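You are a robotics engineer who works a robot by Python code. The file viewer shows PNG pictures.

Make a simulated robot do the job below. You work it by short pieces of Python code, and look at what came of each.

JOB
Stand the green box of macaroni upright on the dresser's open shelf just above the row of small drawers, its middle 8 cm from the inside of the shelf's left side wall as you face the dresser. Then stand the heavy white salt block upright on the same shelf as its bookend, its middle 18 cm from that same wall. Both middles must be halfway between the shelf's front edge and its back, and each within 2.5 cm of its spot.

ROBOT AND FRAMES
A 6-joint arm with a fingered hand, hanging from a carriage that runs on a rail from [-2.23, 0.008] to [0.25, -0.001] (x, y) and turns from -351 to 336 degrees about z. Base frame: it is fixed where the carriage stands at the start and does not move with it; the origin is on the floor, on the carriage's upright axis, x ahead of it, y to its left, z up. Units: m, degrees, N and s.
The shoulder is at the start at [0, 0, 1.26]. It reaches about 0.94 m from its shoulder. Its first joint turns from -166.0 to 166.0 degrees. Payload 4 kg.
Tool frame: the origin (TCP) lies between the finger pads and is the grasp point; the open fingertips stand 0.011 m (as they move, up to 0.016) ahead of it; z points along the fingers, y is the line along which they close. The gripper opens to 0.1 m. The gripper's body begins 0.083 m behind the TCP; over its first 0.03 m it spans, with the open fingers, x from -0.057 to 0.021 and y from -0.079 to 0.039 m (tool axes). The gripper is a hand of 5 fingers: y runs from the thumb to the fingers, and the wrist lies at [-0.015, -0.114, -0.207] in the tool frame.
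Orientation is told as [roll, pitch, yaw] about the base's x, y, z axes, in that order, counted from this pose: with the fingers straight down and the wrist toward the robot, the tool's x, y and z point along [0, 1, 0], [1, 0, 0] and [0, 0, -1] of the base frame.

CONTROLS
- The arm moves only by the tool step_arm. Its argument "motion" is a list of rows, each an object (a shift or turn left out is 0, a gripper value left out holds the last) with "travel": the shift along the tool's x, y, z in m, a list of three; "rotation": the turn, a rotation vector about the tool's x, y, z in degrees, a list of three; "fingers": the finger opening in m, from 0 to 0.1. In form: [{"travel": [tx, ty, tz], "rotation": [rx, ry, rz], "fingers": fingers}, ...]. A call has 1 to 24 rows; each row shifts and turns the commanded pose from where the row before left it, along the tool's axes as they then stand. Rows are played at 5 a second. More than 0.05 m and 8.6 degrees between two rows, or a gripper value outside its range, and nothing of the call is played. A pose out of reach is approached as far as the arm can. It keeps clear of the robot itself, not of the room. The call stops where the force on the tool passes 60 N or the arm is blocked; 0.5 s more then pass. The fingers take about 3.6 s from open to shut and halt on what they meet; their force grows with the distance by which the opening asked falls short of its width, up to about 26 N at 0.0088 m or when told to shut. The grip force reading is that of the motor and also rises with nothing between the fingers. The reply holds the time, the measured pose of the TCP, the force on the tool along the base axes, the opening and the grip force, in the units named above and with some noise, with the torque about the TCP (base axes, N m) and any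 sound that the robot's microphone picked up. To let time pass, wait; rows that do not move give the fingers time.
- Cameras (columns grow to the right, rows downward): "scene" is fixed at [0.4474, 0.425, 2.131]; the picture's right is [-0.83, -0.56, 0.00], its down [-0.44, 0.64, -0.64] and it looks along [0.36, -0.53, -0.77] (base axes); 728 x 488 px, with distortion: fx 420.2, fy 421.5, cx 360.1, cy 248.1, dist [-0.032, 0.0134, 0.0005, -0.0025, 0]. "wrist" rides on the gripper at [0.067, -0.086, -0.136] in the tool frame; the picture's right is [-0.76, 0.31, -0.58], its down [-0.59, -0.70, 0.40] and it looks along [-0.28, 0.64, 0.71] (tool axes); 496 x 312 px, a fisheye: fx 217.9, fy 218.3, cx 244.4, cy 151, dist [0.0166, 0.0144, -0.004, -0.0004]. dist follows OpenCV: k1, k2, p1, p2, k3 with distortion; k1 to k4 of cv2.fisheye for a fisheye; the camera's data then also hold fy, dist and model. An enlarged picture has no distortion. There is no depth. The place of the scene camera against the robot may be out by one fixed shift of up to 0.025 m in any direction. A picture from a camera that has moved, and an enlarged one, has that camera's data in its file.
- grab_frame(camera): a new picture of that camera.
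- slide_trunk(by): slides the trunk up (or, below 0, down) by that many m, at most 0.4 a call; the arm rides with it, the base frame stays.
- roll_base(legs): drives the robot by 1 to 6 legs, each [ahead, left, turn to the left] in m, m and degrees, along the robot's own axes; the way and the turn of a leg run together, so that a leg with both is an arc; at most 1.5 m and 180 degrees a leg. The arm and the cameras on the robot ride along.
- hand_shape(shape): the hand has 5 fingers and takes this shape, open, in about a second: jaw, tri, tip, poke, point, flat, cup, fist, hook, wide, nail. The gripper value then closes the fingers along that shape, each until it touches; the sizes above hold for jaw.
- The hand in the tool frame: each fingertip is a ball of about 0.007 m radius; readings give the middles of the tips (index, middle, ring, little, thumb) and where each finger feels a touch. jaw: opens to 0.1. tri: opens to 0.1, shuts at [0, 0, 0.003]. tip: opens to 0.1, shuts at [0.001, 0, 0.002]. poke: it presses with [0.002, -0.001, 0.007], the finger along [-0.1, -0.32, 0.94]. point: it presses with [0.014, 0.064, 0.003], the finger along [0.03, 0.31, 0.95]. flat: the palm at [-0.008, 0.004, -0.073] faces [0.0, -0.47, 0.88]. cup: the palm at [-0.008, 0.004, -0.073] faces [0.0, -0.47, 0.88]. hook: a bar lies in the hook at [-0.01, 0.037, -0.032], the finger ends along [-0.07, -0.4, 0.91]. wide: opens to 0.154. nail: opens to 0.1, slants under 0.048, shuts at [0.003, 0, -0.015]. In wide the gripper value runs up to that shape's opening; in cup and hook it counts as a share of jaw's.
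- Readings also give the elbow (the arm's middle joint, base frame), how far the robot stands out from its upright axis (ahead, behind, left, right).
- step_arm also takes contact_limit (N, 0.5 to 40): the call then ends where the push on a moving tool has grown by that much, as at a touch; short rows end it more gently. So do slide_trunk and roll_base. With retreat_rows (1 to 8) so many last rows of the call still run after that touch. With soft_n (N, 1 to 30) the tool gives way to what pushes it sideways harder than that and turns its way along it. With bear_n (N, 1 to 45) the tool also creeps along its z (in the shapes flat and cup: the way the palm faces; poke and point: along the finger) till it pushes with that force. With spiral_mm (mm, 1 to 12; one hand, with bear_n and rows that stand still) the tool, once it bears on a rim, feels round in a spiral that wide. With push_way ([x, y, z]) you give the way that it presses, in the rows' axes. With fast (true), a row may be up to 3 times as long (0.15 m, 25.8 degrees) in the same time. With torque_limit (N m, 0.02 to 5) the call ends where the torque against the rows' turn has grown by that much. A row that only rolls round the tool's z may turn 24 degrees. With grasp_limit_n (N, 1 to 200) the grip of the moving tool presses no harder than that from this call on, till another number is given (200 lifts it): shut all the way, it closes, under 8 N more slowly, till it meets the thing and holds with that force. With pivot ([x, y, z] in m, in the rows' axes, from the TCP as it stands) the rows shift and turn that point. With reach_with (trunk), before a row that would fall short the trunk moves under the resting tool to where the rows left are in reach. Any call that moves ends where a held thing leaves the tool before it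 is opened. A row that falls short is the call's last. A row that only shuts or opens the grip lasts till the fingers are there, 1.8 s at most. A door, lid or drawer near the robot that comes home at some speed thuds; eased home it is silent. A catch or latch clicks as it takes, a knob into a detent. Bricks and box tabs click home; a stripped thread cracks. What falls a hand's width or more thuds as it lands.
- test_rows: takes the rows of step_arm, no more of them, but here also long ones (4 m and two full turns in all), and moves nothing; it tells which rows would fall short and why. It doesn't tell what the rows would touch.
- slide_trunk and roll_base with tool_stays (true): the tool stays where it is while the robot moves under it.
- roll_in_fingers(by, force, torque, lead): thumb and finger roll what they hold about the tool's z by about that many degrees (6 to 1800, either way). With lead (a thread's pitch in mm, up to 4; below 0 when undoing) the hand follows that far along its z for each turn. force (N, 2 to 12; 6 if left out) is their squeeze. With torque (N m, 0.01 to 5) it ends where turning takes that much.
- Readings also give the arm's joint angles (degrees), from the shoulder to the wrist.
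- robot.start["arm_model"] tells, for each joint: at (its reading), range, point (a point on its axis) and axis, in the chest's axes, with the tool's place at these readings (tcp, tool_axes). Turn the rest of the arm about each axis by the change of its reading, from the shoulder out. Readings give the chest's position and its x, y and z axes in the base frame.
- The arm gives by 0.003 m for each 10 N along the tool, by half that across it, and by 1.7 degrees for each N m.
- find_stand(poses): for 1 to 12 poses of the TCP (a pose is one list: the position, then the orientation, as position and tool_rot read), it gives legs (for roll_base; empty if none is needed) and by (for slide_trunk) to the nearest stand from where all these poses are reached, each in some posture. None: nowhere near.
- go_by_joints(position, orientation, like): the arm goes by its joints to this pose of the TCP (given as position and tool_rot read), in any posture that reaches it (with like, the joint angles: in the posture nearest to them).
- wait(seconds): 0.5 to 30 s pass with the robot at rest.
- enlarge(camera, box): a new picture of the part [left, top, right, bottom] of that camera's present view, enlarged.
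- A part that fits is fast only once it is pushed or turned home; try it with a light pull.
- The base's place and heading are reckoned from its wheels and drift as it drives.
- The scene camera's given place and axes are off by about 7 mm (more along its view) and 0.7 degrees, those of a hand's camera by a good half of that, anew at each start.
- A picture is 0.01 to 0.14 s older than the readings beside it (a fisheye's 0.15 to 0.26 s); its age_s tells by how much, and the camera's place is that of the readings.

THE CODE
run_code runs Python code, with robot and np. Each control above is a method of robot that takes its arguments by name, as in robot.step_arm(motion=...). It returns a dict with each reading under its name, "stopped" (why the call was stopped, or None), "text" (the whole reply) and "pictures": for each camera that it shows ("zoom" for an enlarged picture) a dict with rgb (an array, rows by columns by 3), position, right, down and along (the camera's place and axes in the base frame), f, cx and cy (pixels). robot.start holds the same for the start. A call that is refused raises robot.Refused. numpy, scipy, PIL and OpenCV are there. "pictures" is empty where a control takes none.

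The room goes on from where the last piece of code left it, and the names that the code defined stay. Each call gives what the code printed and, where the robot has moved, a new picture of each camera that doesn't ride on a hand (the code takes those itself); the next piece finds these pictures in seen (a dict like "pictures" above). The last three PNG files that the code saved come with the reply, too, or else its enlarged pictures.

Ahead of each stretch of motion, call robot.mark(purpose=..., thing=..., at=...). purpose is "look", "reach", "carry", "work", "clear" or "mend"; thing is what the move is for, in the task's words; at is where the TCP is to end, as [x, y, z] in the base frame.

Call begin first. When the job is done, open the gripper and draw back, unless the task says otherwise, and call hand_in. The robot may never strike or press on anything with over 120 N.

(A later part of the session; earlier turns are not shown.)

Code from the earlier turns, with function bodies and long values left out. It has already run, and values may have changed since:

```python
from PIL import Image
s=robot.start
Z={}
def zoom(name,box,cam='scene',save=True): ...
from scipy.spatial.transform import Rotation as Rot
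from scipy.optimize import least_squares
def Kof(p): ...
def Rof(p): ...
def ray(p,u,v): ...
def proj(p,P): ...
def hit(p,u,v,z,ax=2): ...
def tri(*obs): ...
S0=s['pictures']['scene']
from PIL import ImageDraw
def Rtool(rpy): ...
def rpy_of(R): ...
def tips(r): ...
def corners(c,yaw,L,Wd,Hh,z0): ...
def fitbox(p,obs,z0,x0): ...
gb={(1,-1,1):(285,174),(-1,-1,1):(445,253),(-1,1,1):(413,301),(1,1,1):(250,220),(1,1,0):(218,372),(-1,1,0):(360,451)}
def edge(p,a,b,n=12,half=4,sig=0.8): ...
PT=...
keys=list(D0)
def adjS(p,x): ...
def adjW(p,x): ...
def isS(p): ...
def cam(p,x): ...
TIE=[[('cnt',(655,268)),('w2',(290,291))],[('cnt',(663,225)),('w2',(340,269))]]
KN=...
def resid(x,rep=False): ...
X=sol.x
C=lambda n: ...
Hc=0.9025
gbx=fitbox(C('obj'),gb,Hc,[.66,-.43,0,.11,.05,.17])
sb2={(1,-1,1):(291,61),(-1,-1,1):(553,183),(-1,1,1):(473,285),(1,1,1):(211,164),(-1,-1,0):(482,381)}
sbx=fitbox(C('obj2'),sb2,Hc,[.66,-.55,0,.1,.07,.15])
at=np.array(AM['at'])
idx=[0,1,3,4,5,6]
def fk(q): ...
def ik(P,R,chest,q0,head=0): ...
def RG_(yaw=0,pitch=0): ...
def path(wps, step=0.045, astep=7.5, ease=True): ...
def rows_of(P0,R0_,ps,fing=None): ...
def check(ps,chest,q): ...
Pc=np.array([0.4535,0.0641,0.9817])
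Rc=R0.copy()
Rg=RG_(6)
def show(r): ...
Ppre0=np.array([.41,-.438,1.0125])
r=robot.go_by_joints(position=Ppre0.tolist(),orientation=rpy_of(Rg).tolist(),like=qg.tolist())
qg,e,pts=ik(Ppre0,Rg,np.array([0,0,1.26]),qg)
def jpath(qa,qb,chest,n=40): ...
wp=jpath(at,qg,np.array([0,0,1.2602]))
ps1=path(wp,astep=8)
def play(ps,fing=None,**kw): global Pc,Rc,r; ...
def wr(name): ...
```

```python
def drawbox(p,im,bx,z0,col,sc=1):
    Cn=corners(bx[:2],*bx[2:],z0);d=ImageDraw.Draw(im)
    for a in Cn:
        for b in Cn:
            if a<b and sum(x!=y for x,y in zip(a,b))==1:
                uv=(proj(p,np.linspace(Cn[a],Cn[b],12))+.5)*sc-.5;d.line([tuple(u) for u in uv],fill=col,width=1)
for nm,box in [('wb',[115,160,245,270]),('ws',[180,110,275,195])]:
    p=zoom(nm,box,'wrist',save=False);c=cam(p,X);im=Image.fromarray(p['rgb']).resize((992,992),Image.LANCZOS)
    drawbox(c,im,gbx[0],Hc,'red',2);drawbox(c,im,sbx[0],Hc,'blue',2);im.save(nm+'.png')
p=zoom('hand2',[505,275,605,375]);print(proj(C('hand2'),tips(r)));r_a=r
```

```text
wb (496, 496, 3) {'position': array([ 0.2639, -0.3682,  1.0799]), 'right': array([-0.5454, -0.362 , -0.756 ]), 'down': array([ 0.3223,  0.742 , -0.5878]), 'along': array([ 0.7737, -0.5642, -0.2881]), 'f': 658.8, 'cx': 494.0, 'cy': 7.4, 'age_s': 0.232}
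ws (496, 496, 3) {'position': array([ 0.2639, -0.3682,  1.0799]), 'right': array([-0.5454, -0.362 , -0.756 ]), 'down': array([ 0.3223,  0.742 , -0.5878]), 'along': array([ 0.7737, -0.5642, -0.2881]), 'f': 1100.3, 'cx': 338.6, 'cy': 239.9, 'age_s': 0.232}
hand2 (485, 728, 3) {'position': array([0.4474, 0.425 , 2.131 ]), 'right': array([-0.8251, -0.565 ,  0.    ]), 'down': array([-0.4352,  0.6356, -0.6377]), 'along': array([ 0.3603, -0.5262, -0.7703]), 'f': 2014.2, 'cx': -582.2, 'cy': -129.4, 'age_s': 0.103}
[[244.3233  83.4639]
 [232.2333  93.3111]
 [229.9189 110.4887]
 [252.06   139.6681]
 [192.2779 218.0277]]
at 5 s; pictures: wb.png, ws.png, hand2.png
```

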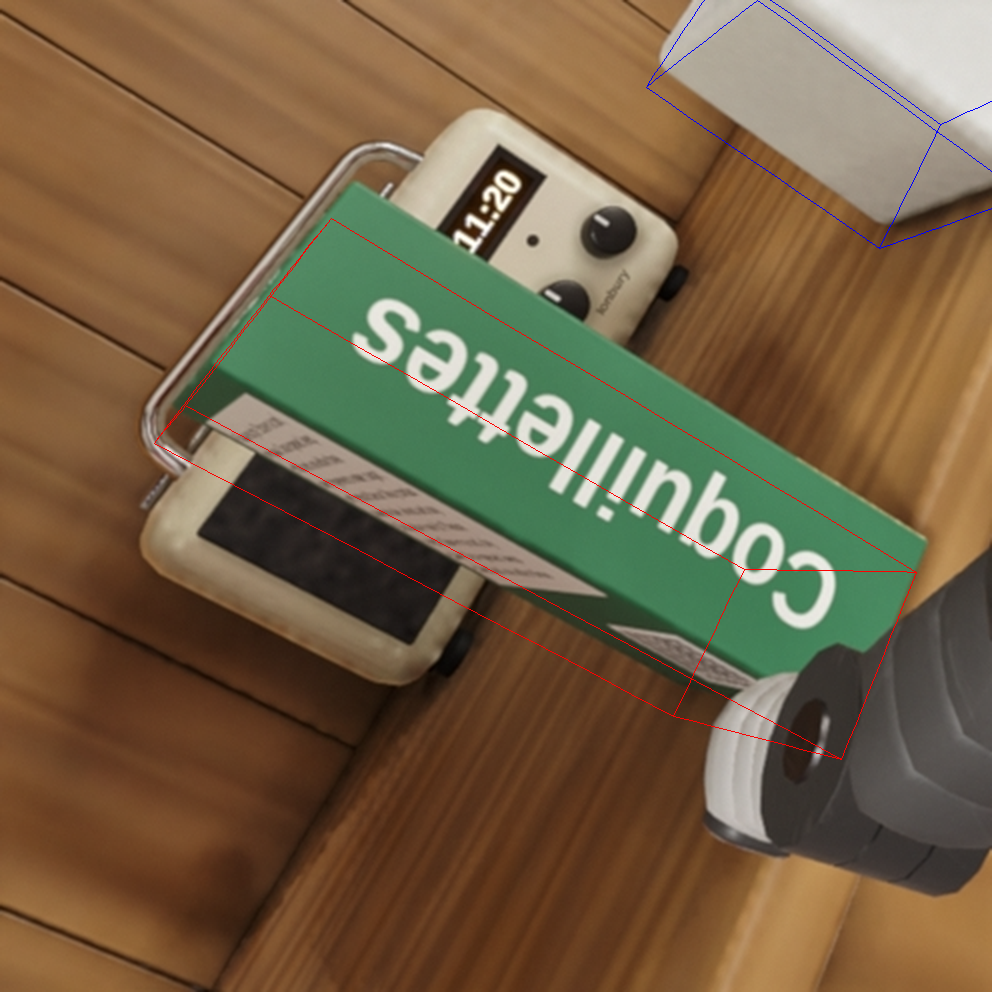

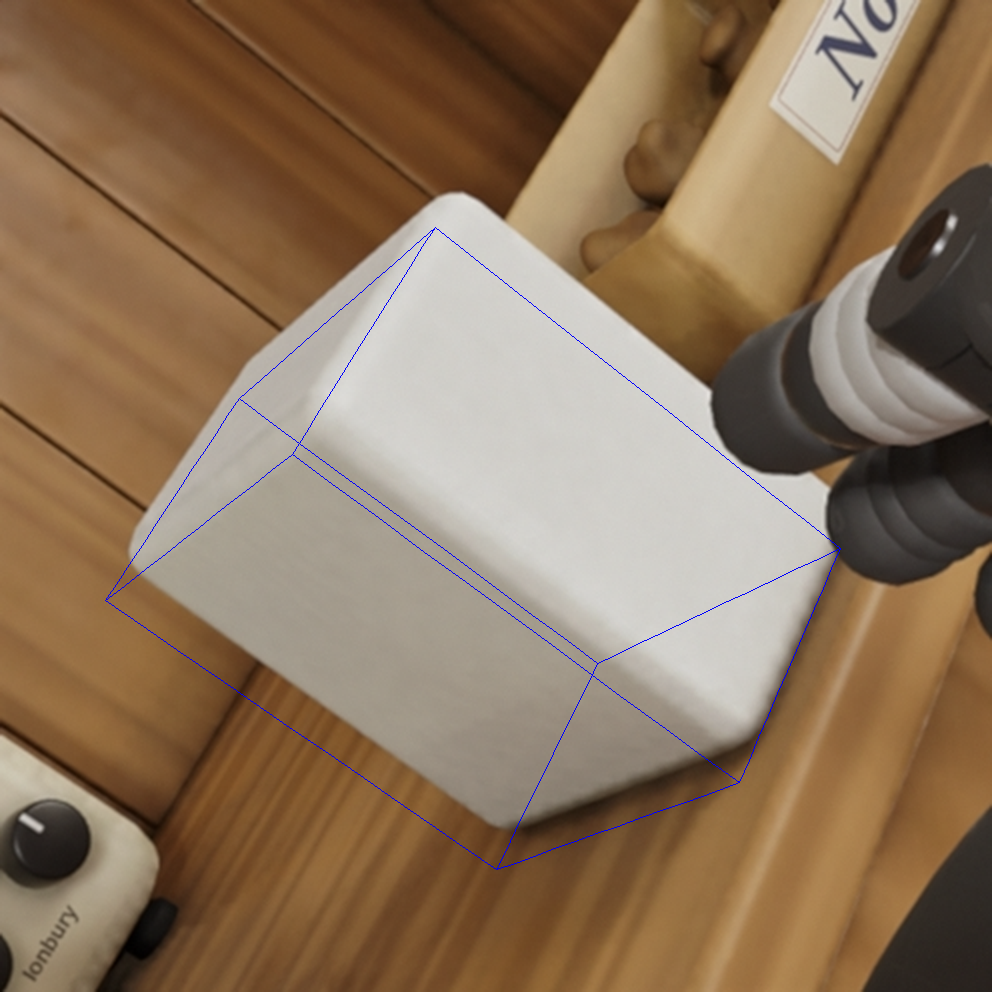

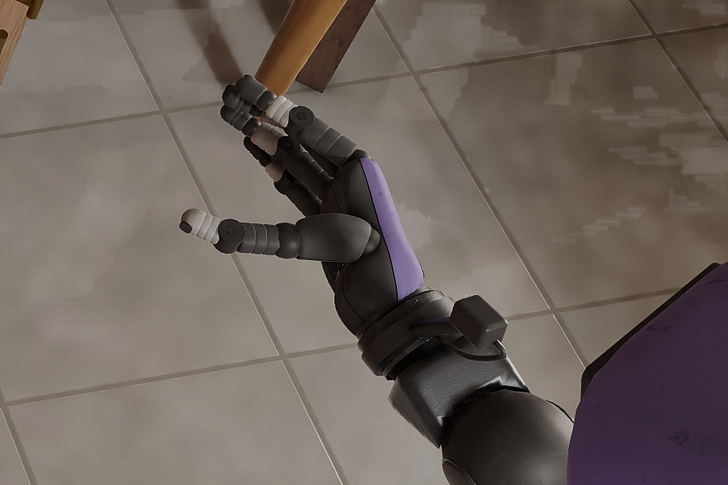

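```python
Z['S0']=S0
h=lambda u,v:((u+.5)/2-.5,(v+.5)/2-.5)
TIE+=[[('S0',h(809,338)),('wa',h(24,297))],[('S0',h(881,263)),('wa',h(129,185))],[('far',(325,443)),('wa',h(229,103))],[('far',(437,328)),('wa',h(308,51))],[('sodaz',(383,34)),('wa',h(57,471))]]
PT+=[('wa',h(609,119),('xc','ycr','0'))]
KN+=[('hand2',(246,86),tips(r_a)[0]),('hand2',(193,221),tips(r_a)[4]),('hand2',(233,97),tips(r_a)[1]),('hand2',(230,113),tips(r_a)[2])]
GB=[('obj',gb),('wb',{(-1,-1,1):h(356,181),(-1,1,1):h(212,364),(-1,-1,0):h(927,538),(1,1,1):h(168,416)})]
SB=[('obj2',sb2),('ws',{(-1,-1,1):h(455,180),(1,1,1):h(120,562),(1,1,0):h(505,835),(-1,1,0):h(757,742),(1,-1,1):h(248,360)})]
nk=16+len(keys)
def resid2(x,rep=False):
    rr=list(resid(x[:nk],rep))
    for obs,b,sg in((GB,x[nk:nk+6],1),(SB,x[nk+6:nk+12],1.5)):
        Cn=corners(b[:2],*b[2:],x[14])
        for n,o in obs:
            c=cam(Z[n],x)
            for k,uv in o.items():
                e=(proj(c,Cn[k])[0]-uv)/c['f'];rr+=list(e/(0.001 if isS(c) else 0.003)/sg)
                if rep: print(n,k,(e*1e3).round(1))
    return np.array(rr)
sol=least_squares(resid2,np.r_[X[:nk],gbx[0],sbx[0]],loss='soft_l1',x_scale='jac');X=sol.x;resid2(X,True)
sd=np.sqrt(np.diag(np.linalg.inv(sol.jac.T@sol.jac)))
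print(np.degrees(X[:3]),X[3:6],np.degrees(X[6:9]),X[9:12]);print(X[12:15],sd[12:15],np.degrees(X[15]));print({k:(round(v,4),round(e,4)) for k,v,e in zip(keys,X[16:].tolist(),sd[16:].tolist())})
print(X[nk:nk+6],X[nk+6:]);
for t in TIE: print(tri(*[(C(n),*uv) for n,uv in t]))
```

```text
cnt ('0', '0') -0.8 0.1
sl ('0', '0') -0.4 0.1
up ('0', '0') 0.4 0.2
rside ('0', 'yro') -0.1 0.3
far ('0', 'yro') 0.1 0.7
sl ('xs', 'zsl') -0.2 0.0
far ('xs', 'zsl') -0.0 0.0
up ('xs', 'zul') 0.1 0.1
far ('xs', 'zul') 0.0 0.2
up ('xb', 'zs') 0.5 0.1
far ('xb', 'zs') 0.1 0.1
up ('xb', 'zu') -0.2 0.1
rside ('ycr', '0') 0.1 0.1
rside ('yri', '0') 0.3 0.1
far ('yri', 'zs') -0.1 1.2
cnt ('ylo', '0') 1.1 0.1
w1 ('0', '0') 5.4 9.0
w1 ('0', 'ylo') -1.9 1.2
w1 ('ycl', '0') -0.7 0.3
w1 ('xb', '0') -0.7 3.6
cnt ('xc', 'ycl', '0') [1.0346 2.5759]
w1 ('xc', 'ycl', '0') [-0.7711 -1.4628]
rside ('xc', 'ycr', '0') [ 0.8744 -0.1672]
rside ('0', 'yri', '0') [-1.3379 -0.1207]
rside ('xb', 'yri', '0') [ 0.2181 -0.233 ]
cnt ('0', 'ylo', '0') [-3.6107  1.7667]
cnt ('0', '0', '0') [ 0.6664 -2.0214]
w1 ('0', 'ylo', '0') [-5.1188 -5.9047]
w1 ('0', '0', '0') [2.1871 6.7246]
w1 ('xb', '0', '0') [4.759  0.2131]
far ('xs', 'yri', 'zs') [ 0.8806 -1.5404]
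wa ('xc', 'ycr', '0') [-4.8425 -1.1877]
hand [-2.9035  0.3289]
hand [-5.4009 -2.1881]
w2 [-6.5172 -4.6513]
w2 [-2.5858 -9.7405]
w2 [-4.7263 -2.1422]
hand2 [-5.4492  0.9006]
hand2 [-4.6786  0.1856]
hand2 [-4.8821  0.2941]
hand2 [-4.4703  0.8047]
obj (1, -1, 1) [-0.7  0.8]
obj (-1, -1, 1) [-0.8 -0.7]
obj (-1, 1, 1) [-0.3 -0.1]
obj (1, 1, 1) [0.3 0.9]
obj (1, 1, 0) [-1.1  0.6]
obj (-1, 1, 0) [ 0.7 -0.9]
wb (-1, -1, 1) [-0.2 -0.1]
wb (-1, 1, 1) [0.  0.4]
wb (-1, -1, 0) [0.8 0. ]
wb (1, 1, 1) [ 0.  -0.6]
obj2 (1, -1, 1) [-0.6 -0.9]
obj2 (-1, -1, 1) [-0.3 -0.7]
obj2 (-1, 1, 1) [1.  0.9]
obj2 (1, 1, 1) [-0.3 -0.9]
obj2 (-1, -1, 0) [-0.5 -0.4]
ws (-1, -1, 1) [-0.1  0.7]
ws (1, 1, 1) [-1.2 -0.6]
ws (1, 1, 0) [1.1 0.5]
ws (-1, 1, 0) [0.6 0.2]
ws (1, -1, 1) [1.4 0.4]
[-0.3545 -0.0097  0.3462] [-0.0092  0.0114  0.0094] [-0.1636  0.3063 -0.4478] [-0.0004 -0.0023  0.0007]
[0.8578 0.1707 0.9007] [0.0064 0.0024 0.0027] -0.18429733350805003
{'yro': (-1.288, 0.0225), 'yri': (-1.2602, 0.0115), 'ycr': (-1.2954, 0.0107), 'ylo': (0.0245, 0.0013), 'ycl': (0.0414, 0.0015), 'xs': (0.0081, 0.0046), 'xb': (0.2241, 0.0046), 'xc': (-0.2425, 0.0042), 'zsl': (0.5626, 0.0054), 'zs': (0.5815, 0.0048), 'zul': (0.8334, 0.0062), 'zu': (0.8523, 0.0059)}
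[ 0.6593 -0.4374  0.7422  0.1176  0.0491  0.1781] [ 0.6812 -0.6287 -0.62    0.1078  0.0649  0.1171]
(array([ 0.5962, -0.0536,  0.5701]), [0.001, 0.001])
(array([ 0.5999, -0.0569,  0.6912]), [0.0001, 0.0001])
(array([ 0.8414, -0.3567,  1.4169]), [0.0001, 0.0001])
(array([ 0.8419, -0.566 ,  1.4172]), [0.0009, 0.0009])
(array([ 0.8375, -0.778 ,  1.4158]), [0.0009, 0.0009])
(array([ 0.8369, -0.9862,  1.4164]), [0.0004, 0.0004])
(array([ 0.8902, -0.2118,  1.2588]), [0.0012, 0.0012])
at 5 s; pictures: none, as the robot has not moved
```

```python
BX=X[nk:nk+6].copy();SX=X[nk+6:nk+12].copy();Hc=X[14]
robot.mark(purpose='reach',thing='green box of macaroni',at=[.637,-.4375,1.011])
r=robot.roll_base(legs=[[0.13,0,0]]);show(r)
Pc,Rc=np.array(r['position']),Rtool(r['tool_rot'])
p=wr('wb1');c=cam(p,X);im=Image.open('wb1.png');drawbox(c,im,BX,Hc,'red',2);drawbox(c,im,SX,Hc,'blue',2);im.save('wb1.png')
p=zoom('hand3',[420,230,560,350]);print(proj(C('hand3'),tips(r)))
```

```text
stopped None; clock 6.1; position [0.5366, -0.4397, 1.013]; tool_rot [89.9, 0.2, -84.2]; force [0.0, 0.0, -0.3]; moment [0.02, 0.06, 0.01]; gripper_width 0.1001; grip_force 0.2; joint angles [68.5, 9.3, 0.0, 106.1, -40.4, -20.1, 106.1]; chest position [0.1278, -0.0011, 1.2597]; robot x, y, heading [0.1278, -0.0022, -0.1]; trunk travel left (down, up) [-0.373, 0.227]; {}
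hand3 (485, 728, 3) {'position': array([0.4474, 0.425 , 2.131 ]), 'right': array([-0.8251, -0.565 ,  0.    ]), 'down': array([-0.4352,  0.6356, -0.6377]), 'along': array([ 0.3603, -0.5262, -0.7703]), 'f': 1687.8, 'cx': -162.9, 'cy': 73.1, 'age_s': 0.102}
[[372.1907 179.9481]
 [364.1476 188.6397]
 [363.5079 203.0376]
 [381.6015 226.6945]
 [323.5694 284.4477]]
at 6 s; pictures: scene, wb1.png, hand3.png
```

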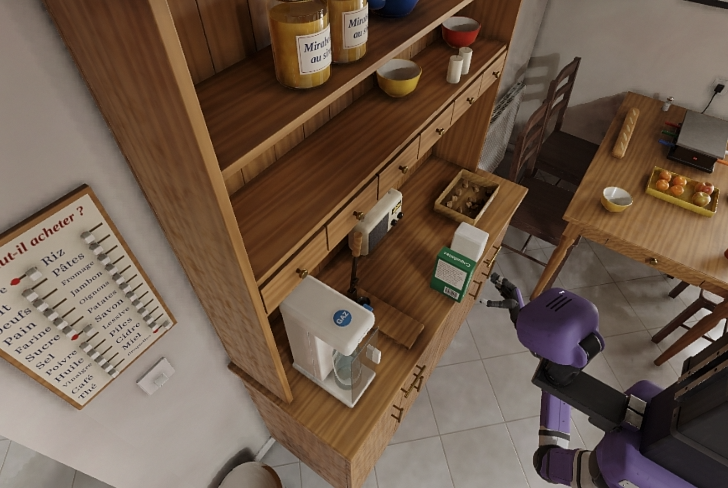

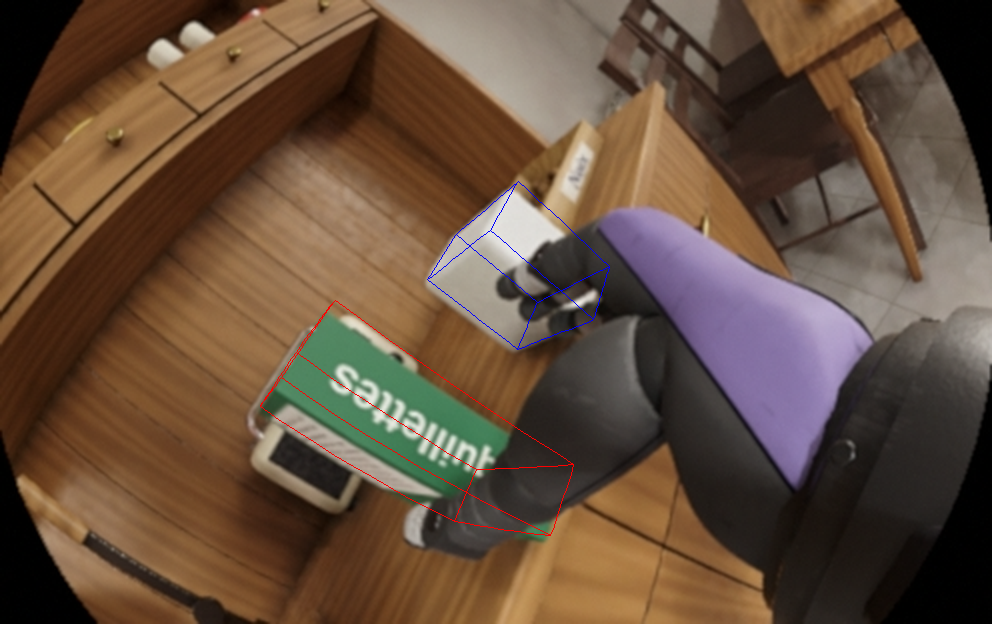

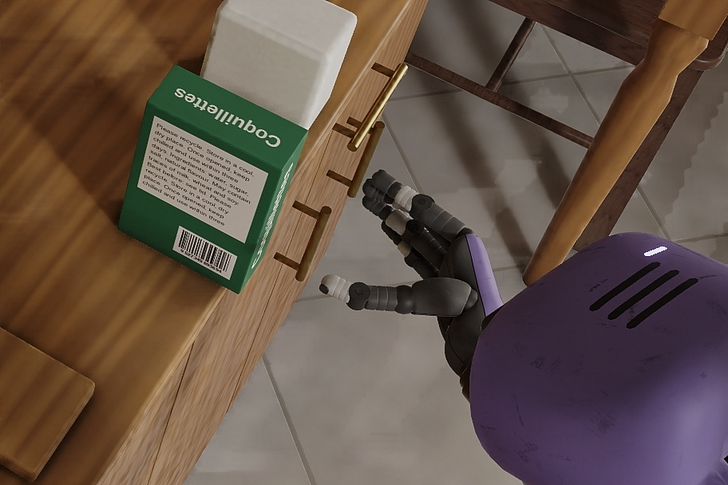

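```python
print('head',tri((cam(S0,X),645,370),({**cam(S0,X),'position':cam(S0,X)['position']-[.128,0,0]},558,327)))
Pc=Pc+[.001,.0006,-.0003]
Pg=np.array([.639,-.436,1.011])
ps=path([(Pc,Rc),(Pg,Rg)],step=.03)
robot.mark(purpose='reach',thing='green box of macaroni',at=Pg.tolist())
play(ps,np.linspace(.097,.076,len(ps)))
p=wr('wb2');c=cam(p,X);im=Image.open('wb2.png');drawbox(c,im,BX,Hc,'red',2);im.save('wb2.png')
if r['stopped'] is None and np.linalg.norm(r['force'])<2:
    play([(Pc,Rc)]*3,0.0,grasp_limit_n=20);print(r['text'])
wr('wb3');zoom('hand4',[415,220,535,330]);
```

```text
head (array([ 0.2389, -0.0037,  1.5698]), [0.0012, 0.0012])
stopped None; clock 8.4; position [0.6389, -0.4384, 1.0108]; tool_rot [89.9, 0.0, -84.0]; force [-1.1, 0.8, -0.1]; moment [0.01, -0.03, -0.02]; gripper_width 0.0768; grip_force 0.1; joint angles [53.9, 16.0, 0.0, 95.6, -24.6, -19.9, 98.8]; chest position [0.1304, -0.0, 1.2621]; robot x, y, heading [0.1297, -0.0013, -0.1]; trunk travel left (down, up) [-0.373, 0.227]; {"joints allow a turn about the tool's z of": [50.0, -70.0]}
stopped None; clock 11.1; position [0.6389, -0.4385, 1.0113]; tool_rot [89.9, -0.4, -84.2]; force [-0.2, 0.0, 0.4]; moment [-0.11, -0.05, 0.0]; gripper_width 0.0379; grip_force 20.0; joint angles [53.9, 16.0, 0.0, 95.6, -24.6, -19.7, 98.5]; chest position [0.1304, -0.0, 1.2621]; robot x, y, heading [0.1297, -0.0013, -0.1]; trunk travel left (down, up) [-0.373, 0.227]; {'mean force': [-0.21, -0.04, 0.18], 'touch': [[0.0045, 0.0198, 0.0039], [-0.0109, 0.0209, 0.0043], [-0.0279, 0.0201, 0.0016], [-0.0431, 0.0189, -0.0115], [0.0, -0.0293, 0.0028]], "joints allow a turn about the tool's z of": [50.0, -70.0]}
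clock: 11.1
position: [0.6389, -0.4385, 1.0113]
tool_rot: [89.9, -0.4, -84.2]
force: [-0.2, 0.0, 0.4]
mean force: [-0.21, -0.04, 0.18]
moment: [-0.11, -0.05, 0.0]
gripper_width: 0.0379
grip_force: 20.0
shape: jaw
fingertips: [[0.0056, 0.0252, 0.0034], [-0.0112, 0.026, 0.0035], [-0.0278, 0.0248, 0.0016], [-0.043, 0.0235, -0.0108], [0.0001, -0.0326, 0.003]]
touch: [[0.0045, 0.0198, 0.0039], [-0.0109, 0.0209, 0.0043], [-0.0279, 0.0201, 0.0016], [-0.0431, 0.0189, -0.0115], [0.0, -0.0293, 0.0028]]
joint angles: [53.9, 16.0, 0.0, 95.6, -24.6, -19.7, 98.5]
elbow: [0.208, -0.1118, 0.9135]
joints allow a turn about the tool's z of: [50.0, -70.0]
trunk travel left (down, up): [-0.373, 0.227]
robot x, y, heading: [0.1297, -0.0013, -0.1]
stands out: [0.526, 0.099, 0.099, 0.499]
chest position: [0.1304, -0.0, 1.2621]
chest axes: [[1.0, -0.0023, 0.0], [0.0023, 1.0, -0.0001], [0.0, 0.0001, 1.0]]
hand4 (485, 728, 3) {'position': array([0.4474, 0.425 , 2.131 ]), 'right': array([-0.8251, -0.565 ,  0.    ]), 'down': array([-0.4352,  0.6356, -0.6377]), 'along': array([ 0.3603, -0.5262, -0.7703]), 'f': 1845.7, 'cx': -144.5, 'cy': 123.9, 'age_s': 0.098}
at 11 s; pictures: scene, wb2.png, wb3.png, hand4.png
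```

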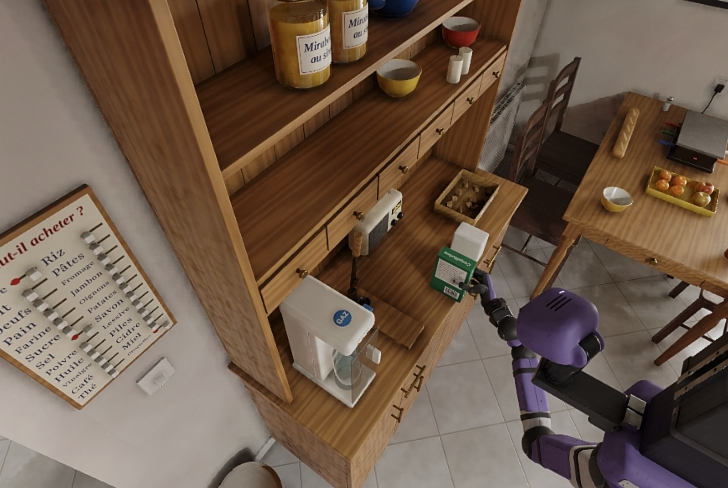

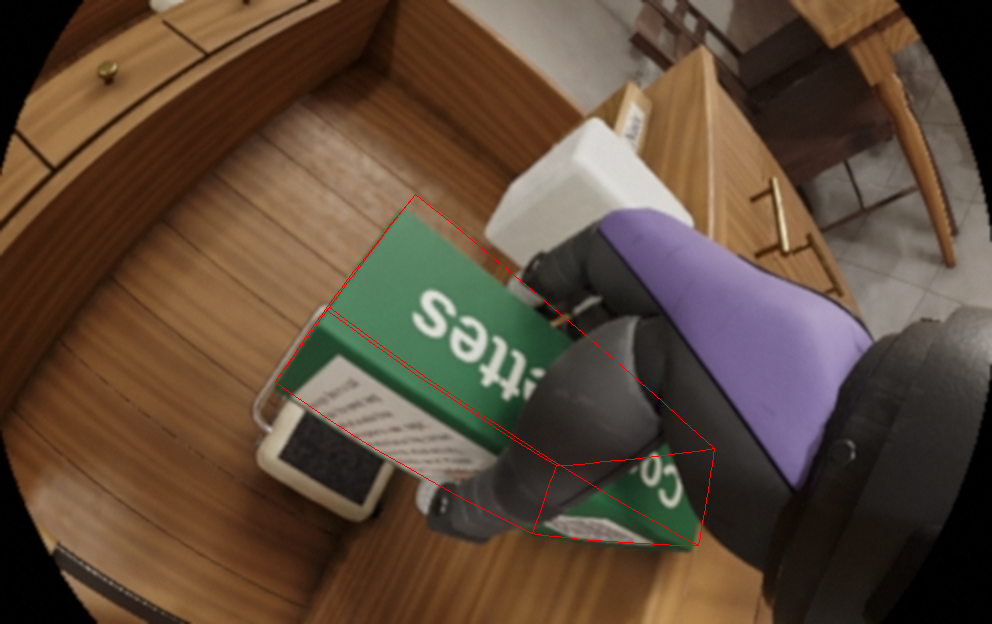

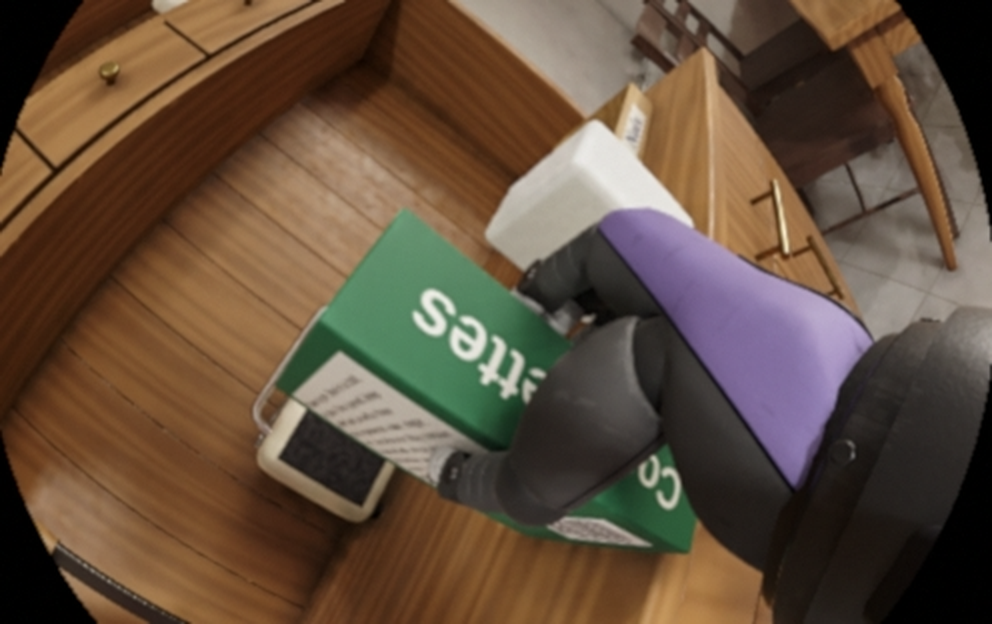

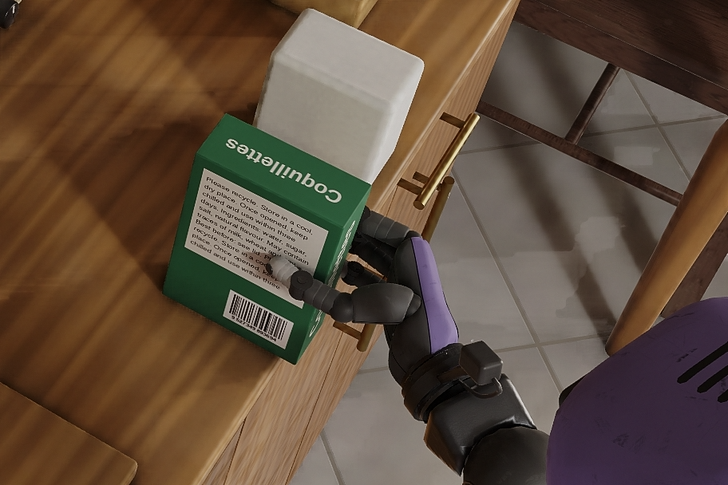

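```python
r_grasp=r
robot.mark(purpose='carry',thing='green box of macaroni',at=[.951,.086,1.592])
r=robot.slide_trunk(by=0.22);show(r);print(r['fingertips'])
Pc=np.array(r['position'])
wr('wb4');zoom('hand5',[415,190,555,320]);
```

```text
stopped None; clock 14.3; position [0.6373, -0.4373, 1.2299]; tool_rot [90.0, -0.3, -84.2]; force [0.1, -1.3, -5.2]; moment [0.05, 0.12, 0.01]; gripper_width 0.0375; grip_force 20.2; joint angles [53.9, 15.9, 0.0, 95.5, -24.5, -19.4, 98.6]; chest position [0.1285, 0.0004, 1.4799]; robot x, y, heading [0.1297, -0.0013, -0.1]; trunk travel left (down, up) [-0.593, 0.007]; {'touch': [[0.0058, 0.0209, 0.0036], [-0.0116, 0.021, 0.0046], [-0.0275, 0.0196, 0.0015], [-0.0435, 0.019, -0.0111], [-0.0001, -0.0287, 0.0027]]}
[[0.0057, 0.0248, 0.004], [-0.0112, 0.026, 0.0035], [-0.0278, 0.0248, 0.0016], [-0.043, 0.0235, -0.0108], [0.0001, -0.0326, 0.003]]
hand5 (485, 728, 3) {'position': array([0.4474, 0.425 , 2.131 ]), 'right': array([-0.8251, -0.565 ,  0.    ]), 'down': array([-0.4352,  0.6356, -0.6377]), 'along': array([ 0.3603, -0.5262, -0.7703]), 'f': 1559.9, 'cx': -103.8, 'cy': 217.0, 'age_s': 0.098}
at 14 s; pictures: scene, wb4.png, hand5.png
```

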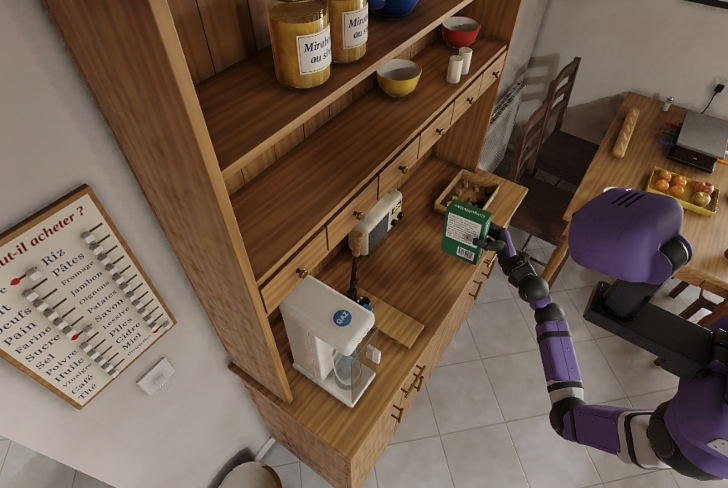

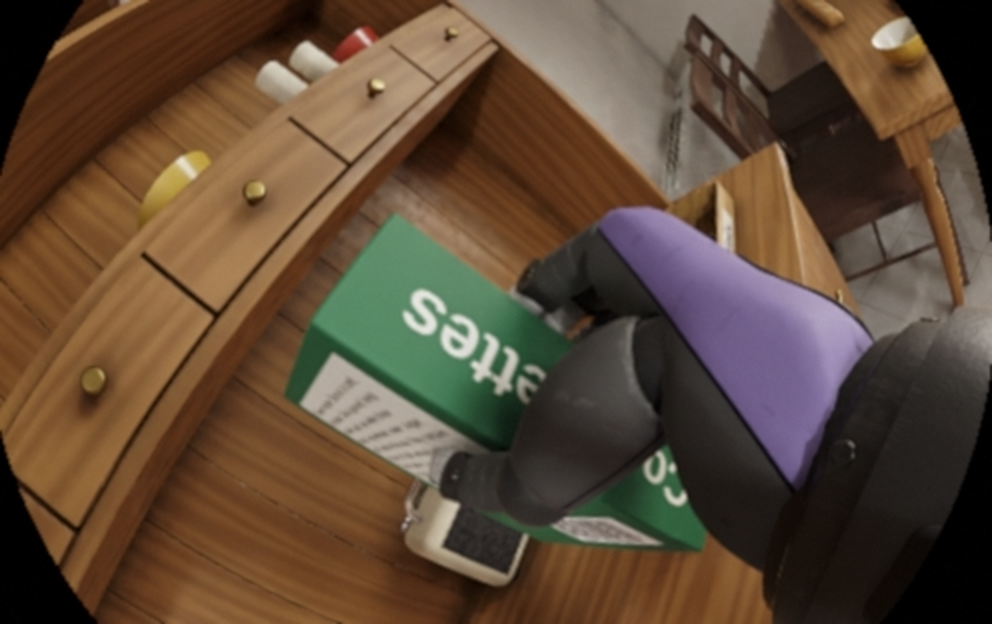

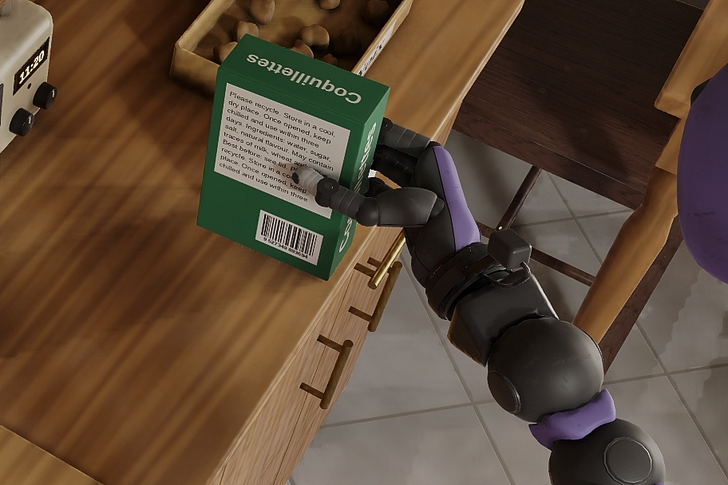

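```python
def fitpose(obs,dims,P0):
    def f(x):
        R=Rot.from_rotvec(x[3:]).as_matrix();rr=[]
        for n,o in obs:
            c=C(n)
            for k,uv in o.items():
                P=x[:3]+R@(np.array([k[0]/2,k[1]/2,k[2]-.5])*dims);rr+=list((proj(c,P)[0]-uv)/c['f']/(0.002 if isS(c) else .006))
        return rr
    o=least_squares(f,np.r_[P0,0,0,0]);return o.x[:3],Rot.from_rotvec(o.x[3:]).as_matrix(),np.abs(o.fun).max()
ob_s=('hand5',{(1,-1,1):(246,34),(-1,-1,1):(390,86),(-1,1,1):(366,124),(1,1,1):(219,68),(1,1,0):(197,224),(-1,1,0):(327,281)})
ob_w=('wb4',{(-1,-1,1):h(394,213),(-1,1,1):h(312,320),(1,1,1):h(285,396),(-1,1,0):h(703,551)})
ob_w3=('wb3',{(-1,-1,1):h(404,209),(-1,1,1):h(320,317),(1,1,1):h(275,385),(-1,1,0):h(689,553)})
for obs in([ob_w3],[ob_s],[ob_w],[ob_s,ob_w]):
    Pb,Rb,e=fitpose(obs,BX[3:],np.array(Z[obs[-1][0]]['position'])+[.16,-.07,-.09] if len(obs)>1 or obs[0][0]!='hand5' else Pc);print(Pb,Rot.from_matrix(Rb).as_euler('xyz',degrees=True),e)
Rt=Rtool(r['tool_rot']);bt=Rt.T@(Pb-r['position']);bR=Rt.T@Rb;print(bt)
ch=np.array(r['chest position'])
ps2=path([(Pc,Rc),((.685,-.35,1.38),RG_(10,-1)),((.735,-.14,1.53),RG_(22,-3)),((.765,.0,1.60),RG_(23,-4)),((.78,.06,1.615),RG_(18,-4))],step=.04)
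q=check(ps2,ch,r['joint angles'])
print(robot.test_rows(motion=rows_of(Pc,Rc,ps2))['text'])
for p_,r_ in ps2:
    cs=np.array([p_+r_@(bt+bR@(np.array([i/2,j/2,k/2])*BX[3:])) for i in(-1,1) for j in(-1,1) for k in(-1,1)]);print(cs.min(0),cs.max(0))
```

```text
[ 0.6663 -0.4357  0.9896] [0.6113 1.0641 0.4574] 0.6902283829180433
[ 0.6556 -0.4341  1.2104] [0.6905 3.7773 1.0458] 0.11100361915578259
[ 0.6632 -0.4344  1.2043] [0.4959 5.3127 0.7253] 0.48319245322570564
[ 0.6619 -0.4344  1.2047] [0.1502 4.8646 0.3254] 1.4734609101282898
[-0.0252 -0.0006  0.0248]
[ 0.642 -0.432  1.244] [ 53.  16.  97. -24. -22. 100.] 0.0 elb [ 0.21 -0.11  1.13] w [ 0.42 -0.34  1.23]
[ 0.65  -0.421  1.269] [ 52.  17. 100. -24. -25. 101.] 0.0 elb [ 0.22 -0.12  1.14] w [ 0.43 -0.33  1.25]
[ 0.66  -0.404  1.302] [ 50.  19. 104. -24. -31. 103.] 0.0 elb [ 0.23 -0.12  1.14] w [ 0.44 -0.32  1.29]
[ 0.67  -0.384  1.334] [ 48.  21. 108. -24. -36. 105.] 0.0 elb [ 0.24 -0.12  1.15] w [ 0.45 -0.3   1.32]
[ 0.68  -0.363  1.365] [ 45.  22. 111. -23. -41. 106.] 0.0 elb [ 0.25 -0.12  1.15] w [ 0.46 -0.28  1.35]
[ 0.689 -0.338  1.393] [ 42.  24. 114. -24. -45. 108.] 0.0 elb [ 0.27 -0.13  1.16] w [ 0.46 -0.26  1.37]
[ 0.697 -0.31   1.419] [ 40.  26. 117. -25. -49. 110.] 0.0 elb [ 0.28 -0.13  1.16] w [ 0.47 -0.24  1.4 ]
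[ 0.705 -0.281  1.442] [ 37.  28. 119. -25. -54. 112.] 0.0 elb [ 0.29 -0.13  1.17] w [ 0.48 -0.22  1.42]
[ 0.712 -0.25   1.464] [ 34.  30. 122. -25. -57. 113.] 0.0 elb [ 0.31 -0.12  1.18] w [ 0.48 -0.2   1.44]
[ 0.719 -0.217  1.484] [ 30.  32. 123. -24. -61. 113.] 0.0 elb [ 0.33 -0.11  1.18] w [ 0.49 -0.17  1.46]
[ 0.725 -0.185  1.504] [ 26.  34. 124. -20. -65. 111.] 0.0 elb [ 0.34 -0.1   1.19] w [ 0.49 -0.15  1.48]
[ 0.732 -0.152  1.523] [ 21.  36. 125. -14. -68. 105.] 0.0 elb [ 0.36 -0.09  1.2 ] w [ 0.5  -0.12  1.5 ]
[ 0.74  -0.119  1.542] [ 12.  38. 125.  10. -71.  82.] 0.0 elb [ 0.38 -0.05  1.21] w [ 0.51 -0.09  1.52]
[ 0.746 -0.086  1.561] [  0.  45. 124.  46. -70.  47.] 0.0 elb [ 0.42 -0.    1.24] w [ 0.51 -0.06  1.53]
[ 0.753 -0.053  1.578] [ -6.  51. 122.  64. -67.  29.] 0.0 elb [0.44 0.04 1.27] w [ 0.52 -0.03  1.55]
[ 0.761 -0.018  1.594] [-12.  55. 119.  71. -62.  23.] 0.0 elb [0.45 0.07 1.29] w [0.53 0.01 1.56]
[0.769 0.018 1.605] [-17.  57. 115.  74. -56.  20.] 0.0 elb [0.45 0.1  1.31] w [0.54 0.05 1.58]
[0.776 0.045 1.612] [-22.  59. 112.  74. -49.  20.] 0.0 elb [0.44 0.13 1.32] w [0.54 0.09 1.58]
[0.78  0.06  1.615] [-24.  60. 109.  74. -45.  21.] 0.0 elb [0.44 0.14 1.33] w [0.55 0.11 1.59]
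every row is in reach
fingertips at the last pose, as now bent (base frame): [[0.792, 0.038, 1.622], [0.794, 0.038, 1.605], [0.792, 0.038, 1.588], [0.781, 0.036, 1.572], [0.774, 0.093, 1.616]]
[ 0.5998 -0.4546  1.1247] [ 0.7327 -0.4025  1.3124]
[ 0.6078 -0.4437  1.1504] [ 0.7408 -0.3905  1.3379]
[ 0.6183 -0.4272  1.1838] [ 0.7513 -0.3724  1.3709]
[ 0.6284 -0.4083  1.216 ] [ 0.7615 -0.352   1.4027]
[ 0.6382 -0.387   1.2466] [ 0.7713 -0.329   1.433 ]
[ 0.6473 -0.3631  1.2753] [ 0.7806 -0.3025  1.4612]
[ 0.6553 -0.3364  1.3014] [ 0.7889 -0.2723  1.4868]
[ 0.6627 -0.3075  1.3252] [ 0.7964 -0.2401  1.5101]
[ 0.6695 -0.2771  1.3473] [ 0.8033 -0.2065  1.5317]
[ 0.6762 -0.2458  1.3681] [ 0.8098 -0.1721  1.552 ]
[ 0.6829 -0.214   1.3881] [ 0.8163 -0.1372  1.5714]
[ 0.6898 -0.182   1.4077] [ 0.8229 -0.1021  1.5905]
[ 0.6972 -0.1496  1.4273] [ 0.8298 -0.0682  1.6095]
[ 0.7045 -0.1168  1.4464] [ 0.8365 -0.0347  1.6282]
[ 0.7119 -0.0833  1.4643] [ 0.8432 -0.0005  1.6456]
[ 0.7197 -0.0488  1.4798] [0.8504 0.0347 1.6607]
[ 0.7287 -0.0125  1.4917] [0.8588 0.0689 1.6723]
[0.7364 0.0158 1.4984] [0.8657 0.0933 1.679 ]
[0.7406 0.031  1.5013] [0.8694 0.1064 1.682 ]
at 14 s; pictures: scene
```

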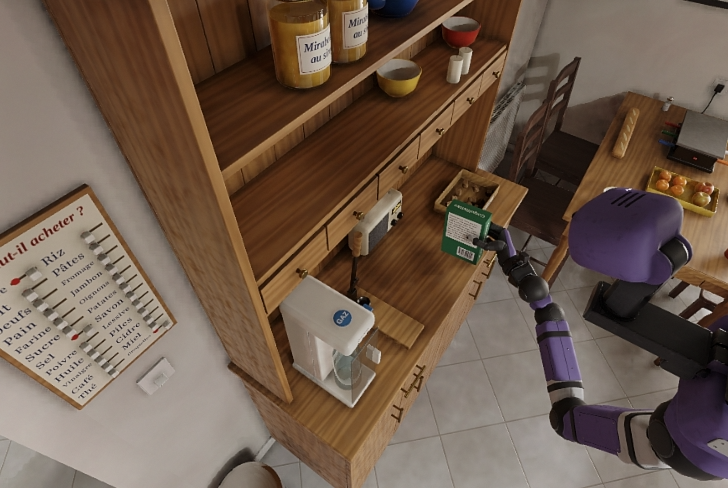

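```python
OBS=[((.828,-1.1,1.395),(.87,.10,1.44)),((.856,-1.1,1.36),(1.1,.2,1.482)),((.856,-1.1,1.734),(1.1,.2,1.76)),((.856,.171,.9),(1.1,.195,2.2)),((.665,-.03,.9),(.93,.105,1.275)),((.86,-.25,.9),(.95,-.18,1.28))]
def sdist(P,obs):
    return np.array([np.linalg.norm(np.maximum(np.maximum(np.array(a)-P,P-np.array(b)),0),axis=1)+np.minimum(np.maximum(np.array(a)-P,P-np.array(b)).max(1),0) for a,b in obs]).min(0)
def boxpts(t,Rb,dims): return np.array([t+Rb@(np.array([i/2,j/2,k/2])*dims) for i in(-1,0,1) for j in(-1,1) for k in(-1,-.5,0,.5,1)])
def optpath(qa,qb,ch,held,marg=.04,N=14,obs=OBS):
    def pose(q):
        p_,r_,pts=fk(q);return p_+ch,r_,pts+ch
    ua=pose(qa)[1].T@[0,0,1];ub=pose(qb)[1].T@[0,0,1]
    def Q(v):
        q=np.zeros((N+2,7));q[0]=qa;q[-1]=qb;q[1:-1][:,idx]=v.reshape(N,6);return q
    def f(v):
        q=Q(v);P=[];rr=[]
        for i,qq in enumerate(q):
            p_,r_,pts=pose(qq);P.append(p_);t=i/(N+1)
            rr+=list(20*(r_.T@[0,0,1]-(ua*(1-t)+ub*t)))
            rr.append(40*max(0,marg-sdist(p_+held@r_.T,obs).min()))
        P=np.array(P)
        return np.r_[rr,(np.diff(q,axis=0)/25).ravel(),(np.diff(P,axis=0)*8).ravel(),(np.diff(P,2,axis=0)*15).ravel()]
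    v0=np.linspace(qa,qb,N+2)[1:-1][:,idx].ravel()
    o=least_squares(f,v0,max_nfev=40)
    return [(pose(q)[0],Rot.from_matrix(pose(q)[1]).as_matrix()) for q in Q(o.x)]
held=boxpts(bt,bR,BX[3:])
qa=ik(Pc,Rc,ch,r['joint angles'])[0]
Pe,Re=np.array([.755,.066,1.617]),RG_(15,-4.8)
qb=ik(Pe,Re,ch,[-24,60,0,109,74,-45,21])[0];print(qb)
wp=optpath(qa,qb,ch,held,marg=.045)
ps2=path(wp,step=.038);print(len(ps2))
q=check(ps2,ch,r['joint angles'])
print([ (round(sdist(p_+held@r_.T,OBS).min(),3),round(rpy_of(r_)[2]+90)) for p_,r_ in ps2])
print(robot.test_rows(motion=rows_of(Pc,Rc,ps2))['text'])
```

```text
[-27.7129  60.0477   0.     112.8158  79.1403 -39.0872  15.2918]
20
[ 0.645 -0.43   1.239] [ 51.  15.  98. -19. -22.  97.] 0.0 elb [ 0.21 -0.1   1.13] w [ 0.43 -0.33  1.22]
[ 0.657 -0.414  1.258] [ 45.  15. 102.  -8. -26.  94.] 0.0 elb [ 0.22 -0.09  1.13] w [ 0.45 -0.3   1.24]
[ 0.67  -0.392  1.283] [ 37.  15. 106.   5. -30.  88.] 0.0 elb [ 0.23 -0.08  1.13] w [ 0.47 -0.26  1.26]
[ 0.679 -0.368  1.308] [ 30.  16. 109.  17. -33.  81.] 0.0 elb [ 0.25 -0.07  1.13] w [ 0.49 -0.23  1.29]
[ 0.685 -0.342  1.333] [ 23.  18. 112.  27. -35.  74.] 0.0 elb [ 0.26 -0.06  1.14] w [ 0.5  -0.2   1.31]
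[ 0.689 -0.316  1.357] [ 18.  20. 115.  37. -37.  66.] 0.0 elb [ 0.28 -0.05  1.14] w [ 0.5  -0.17  1.34]
[ 0.691 -0.289  1.381] [ 12.  22. 117.  46. -38.  58.] 0.0 elb [ 0.3  -0.04  1.15] w [ 0.51 -0.14  1.36]
[ 0.692 -0.261  1.404] [  8.  25. 120.  53. -38.  50.] 0.0 elb [ 0.32 -0.02  1.16] w [ 0.51 -0.11  1.38]
[ 0.693 -0.233  1.427] [  3.  28. 122.  60. -38.  43.] 0.0 elb [ 0.34 -0.01  1.17] w [ 0.51 -0.09  1.4 ]
[ 0.694 -0.204  1.448] [ -2.  31. 124.  66. -37.  35.] 0.0 elb [0.35 0.01 1.18] w [ 0.51 -0.06  1.42]
[ 0.695 -0.175  1.47 ] [ -6.  35. 125.  71. -36.  29.] 0.0 elb [0.37 0.02 1.2 ] w [ 0.5  -0.04  1.44]
[ 0.695 -0.146  1.491] [-10.  39. 127.  76. -36.  22.] 0.0 elb [0.39 0.04 1.21] w [ 0.5  -0.01  1.46]
[ 0.696 -0.117  1.512] [-13.  42. 127.  79. -35.  17.] 0.0 elb [0.4  0.06 1.23] w [0.5  0.01 1.48]
[ 0.698 -0.087  1.533] [-17.  46. 128.  82. -34.  12.] 0.0 elb [0.41 0.09 1.25] w [0.5  0.03 1.5 ]
[ 0.702 -0.058  1.553] [-20.  50. 127.  84. -34.   9.] 0.0 elb [0.42 0.11 1.27] w [0.49 0.05 1.52]
[ 0.709 -0.027  1.572] [-23.  53. 125.  84. -34.   8.] 0.001 elb [0.42 0.12 1.28] w [0.5  0.07 1.54]
[0.722 0.002 1.587] [-25.  55. 122.  83. -35.   9.] 0.0 elb [0.42 0.14 1.3 ] w [0.5  0.09 1.56]
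[0.737 0.032 1.602] [-26.  58. 118.  82. -37.  11.] 0.0 elb [0.43 0.15 1.31] w [0.51 0.11 1.57]
[0.748 0.054 1.612] [-27.  59. 115.  80. -38.  14.] 0.0 elb [0.43 0.16 1.32] w [0.52 0.12 1.58]
[0.755 0.066 1.617] [-28.  60. 113.  79. -39.  15.] 0.0 elb [0.43 0.16 1.33] w [0.53 0.12 1.58]
[(np.float64(0.133), 4), (np.float64(0.11), 0), (np.float64(0.083), -4), (np.float64(0.061), -7), (np.float64(0.049), -8), (np.float64(0.046), -10), (np.float64(0.044), -10), (np.float64(0.045), -10), (np.float64(0.045), -9), (np.float64(0.045), -8), (np.float64(0.045), -7), (np.float64(0.045), -5), (np.float64(0.045), -3), (np.float64(0.044), -1), (np.float64(0.04), 1), (np.float64(0.039), 4), (np.float64(0.04), 7), (np.float64(0.033), 11), (np.float64(0.027), 14), (np.float64(0.026), 15)]
every row is in reach
fingertips at the last pose, as now bent (base frame): [[0.766, 0.043, 1.624], [0.768, 0.043, 1.607], [0.766, 0.043, 1.59], [0.755, 0.041, 1.574], [0.751, 0.099, 1.618]]
at 14 s; pictures: scene
```

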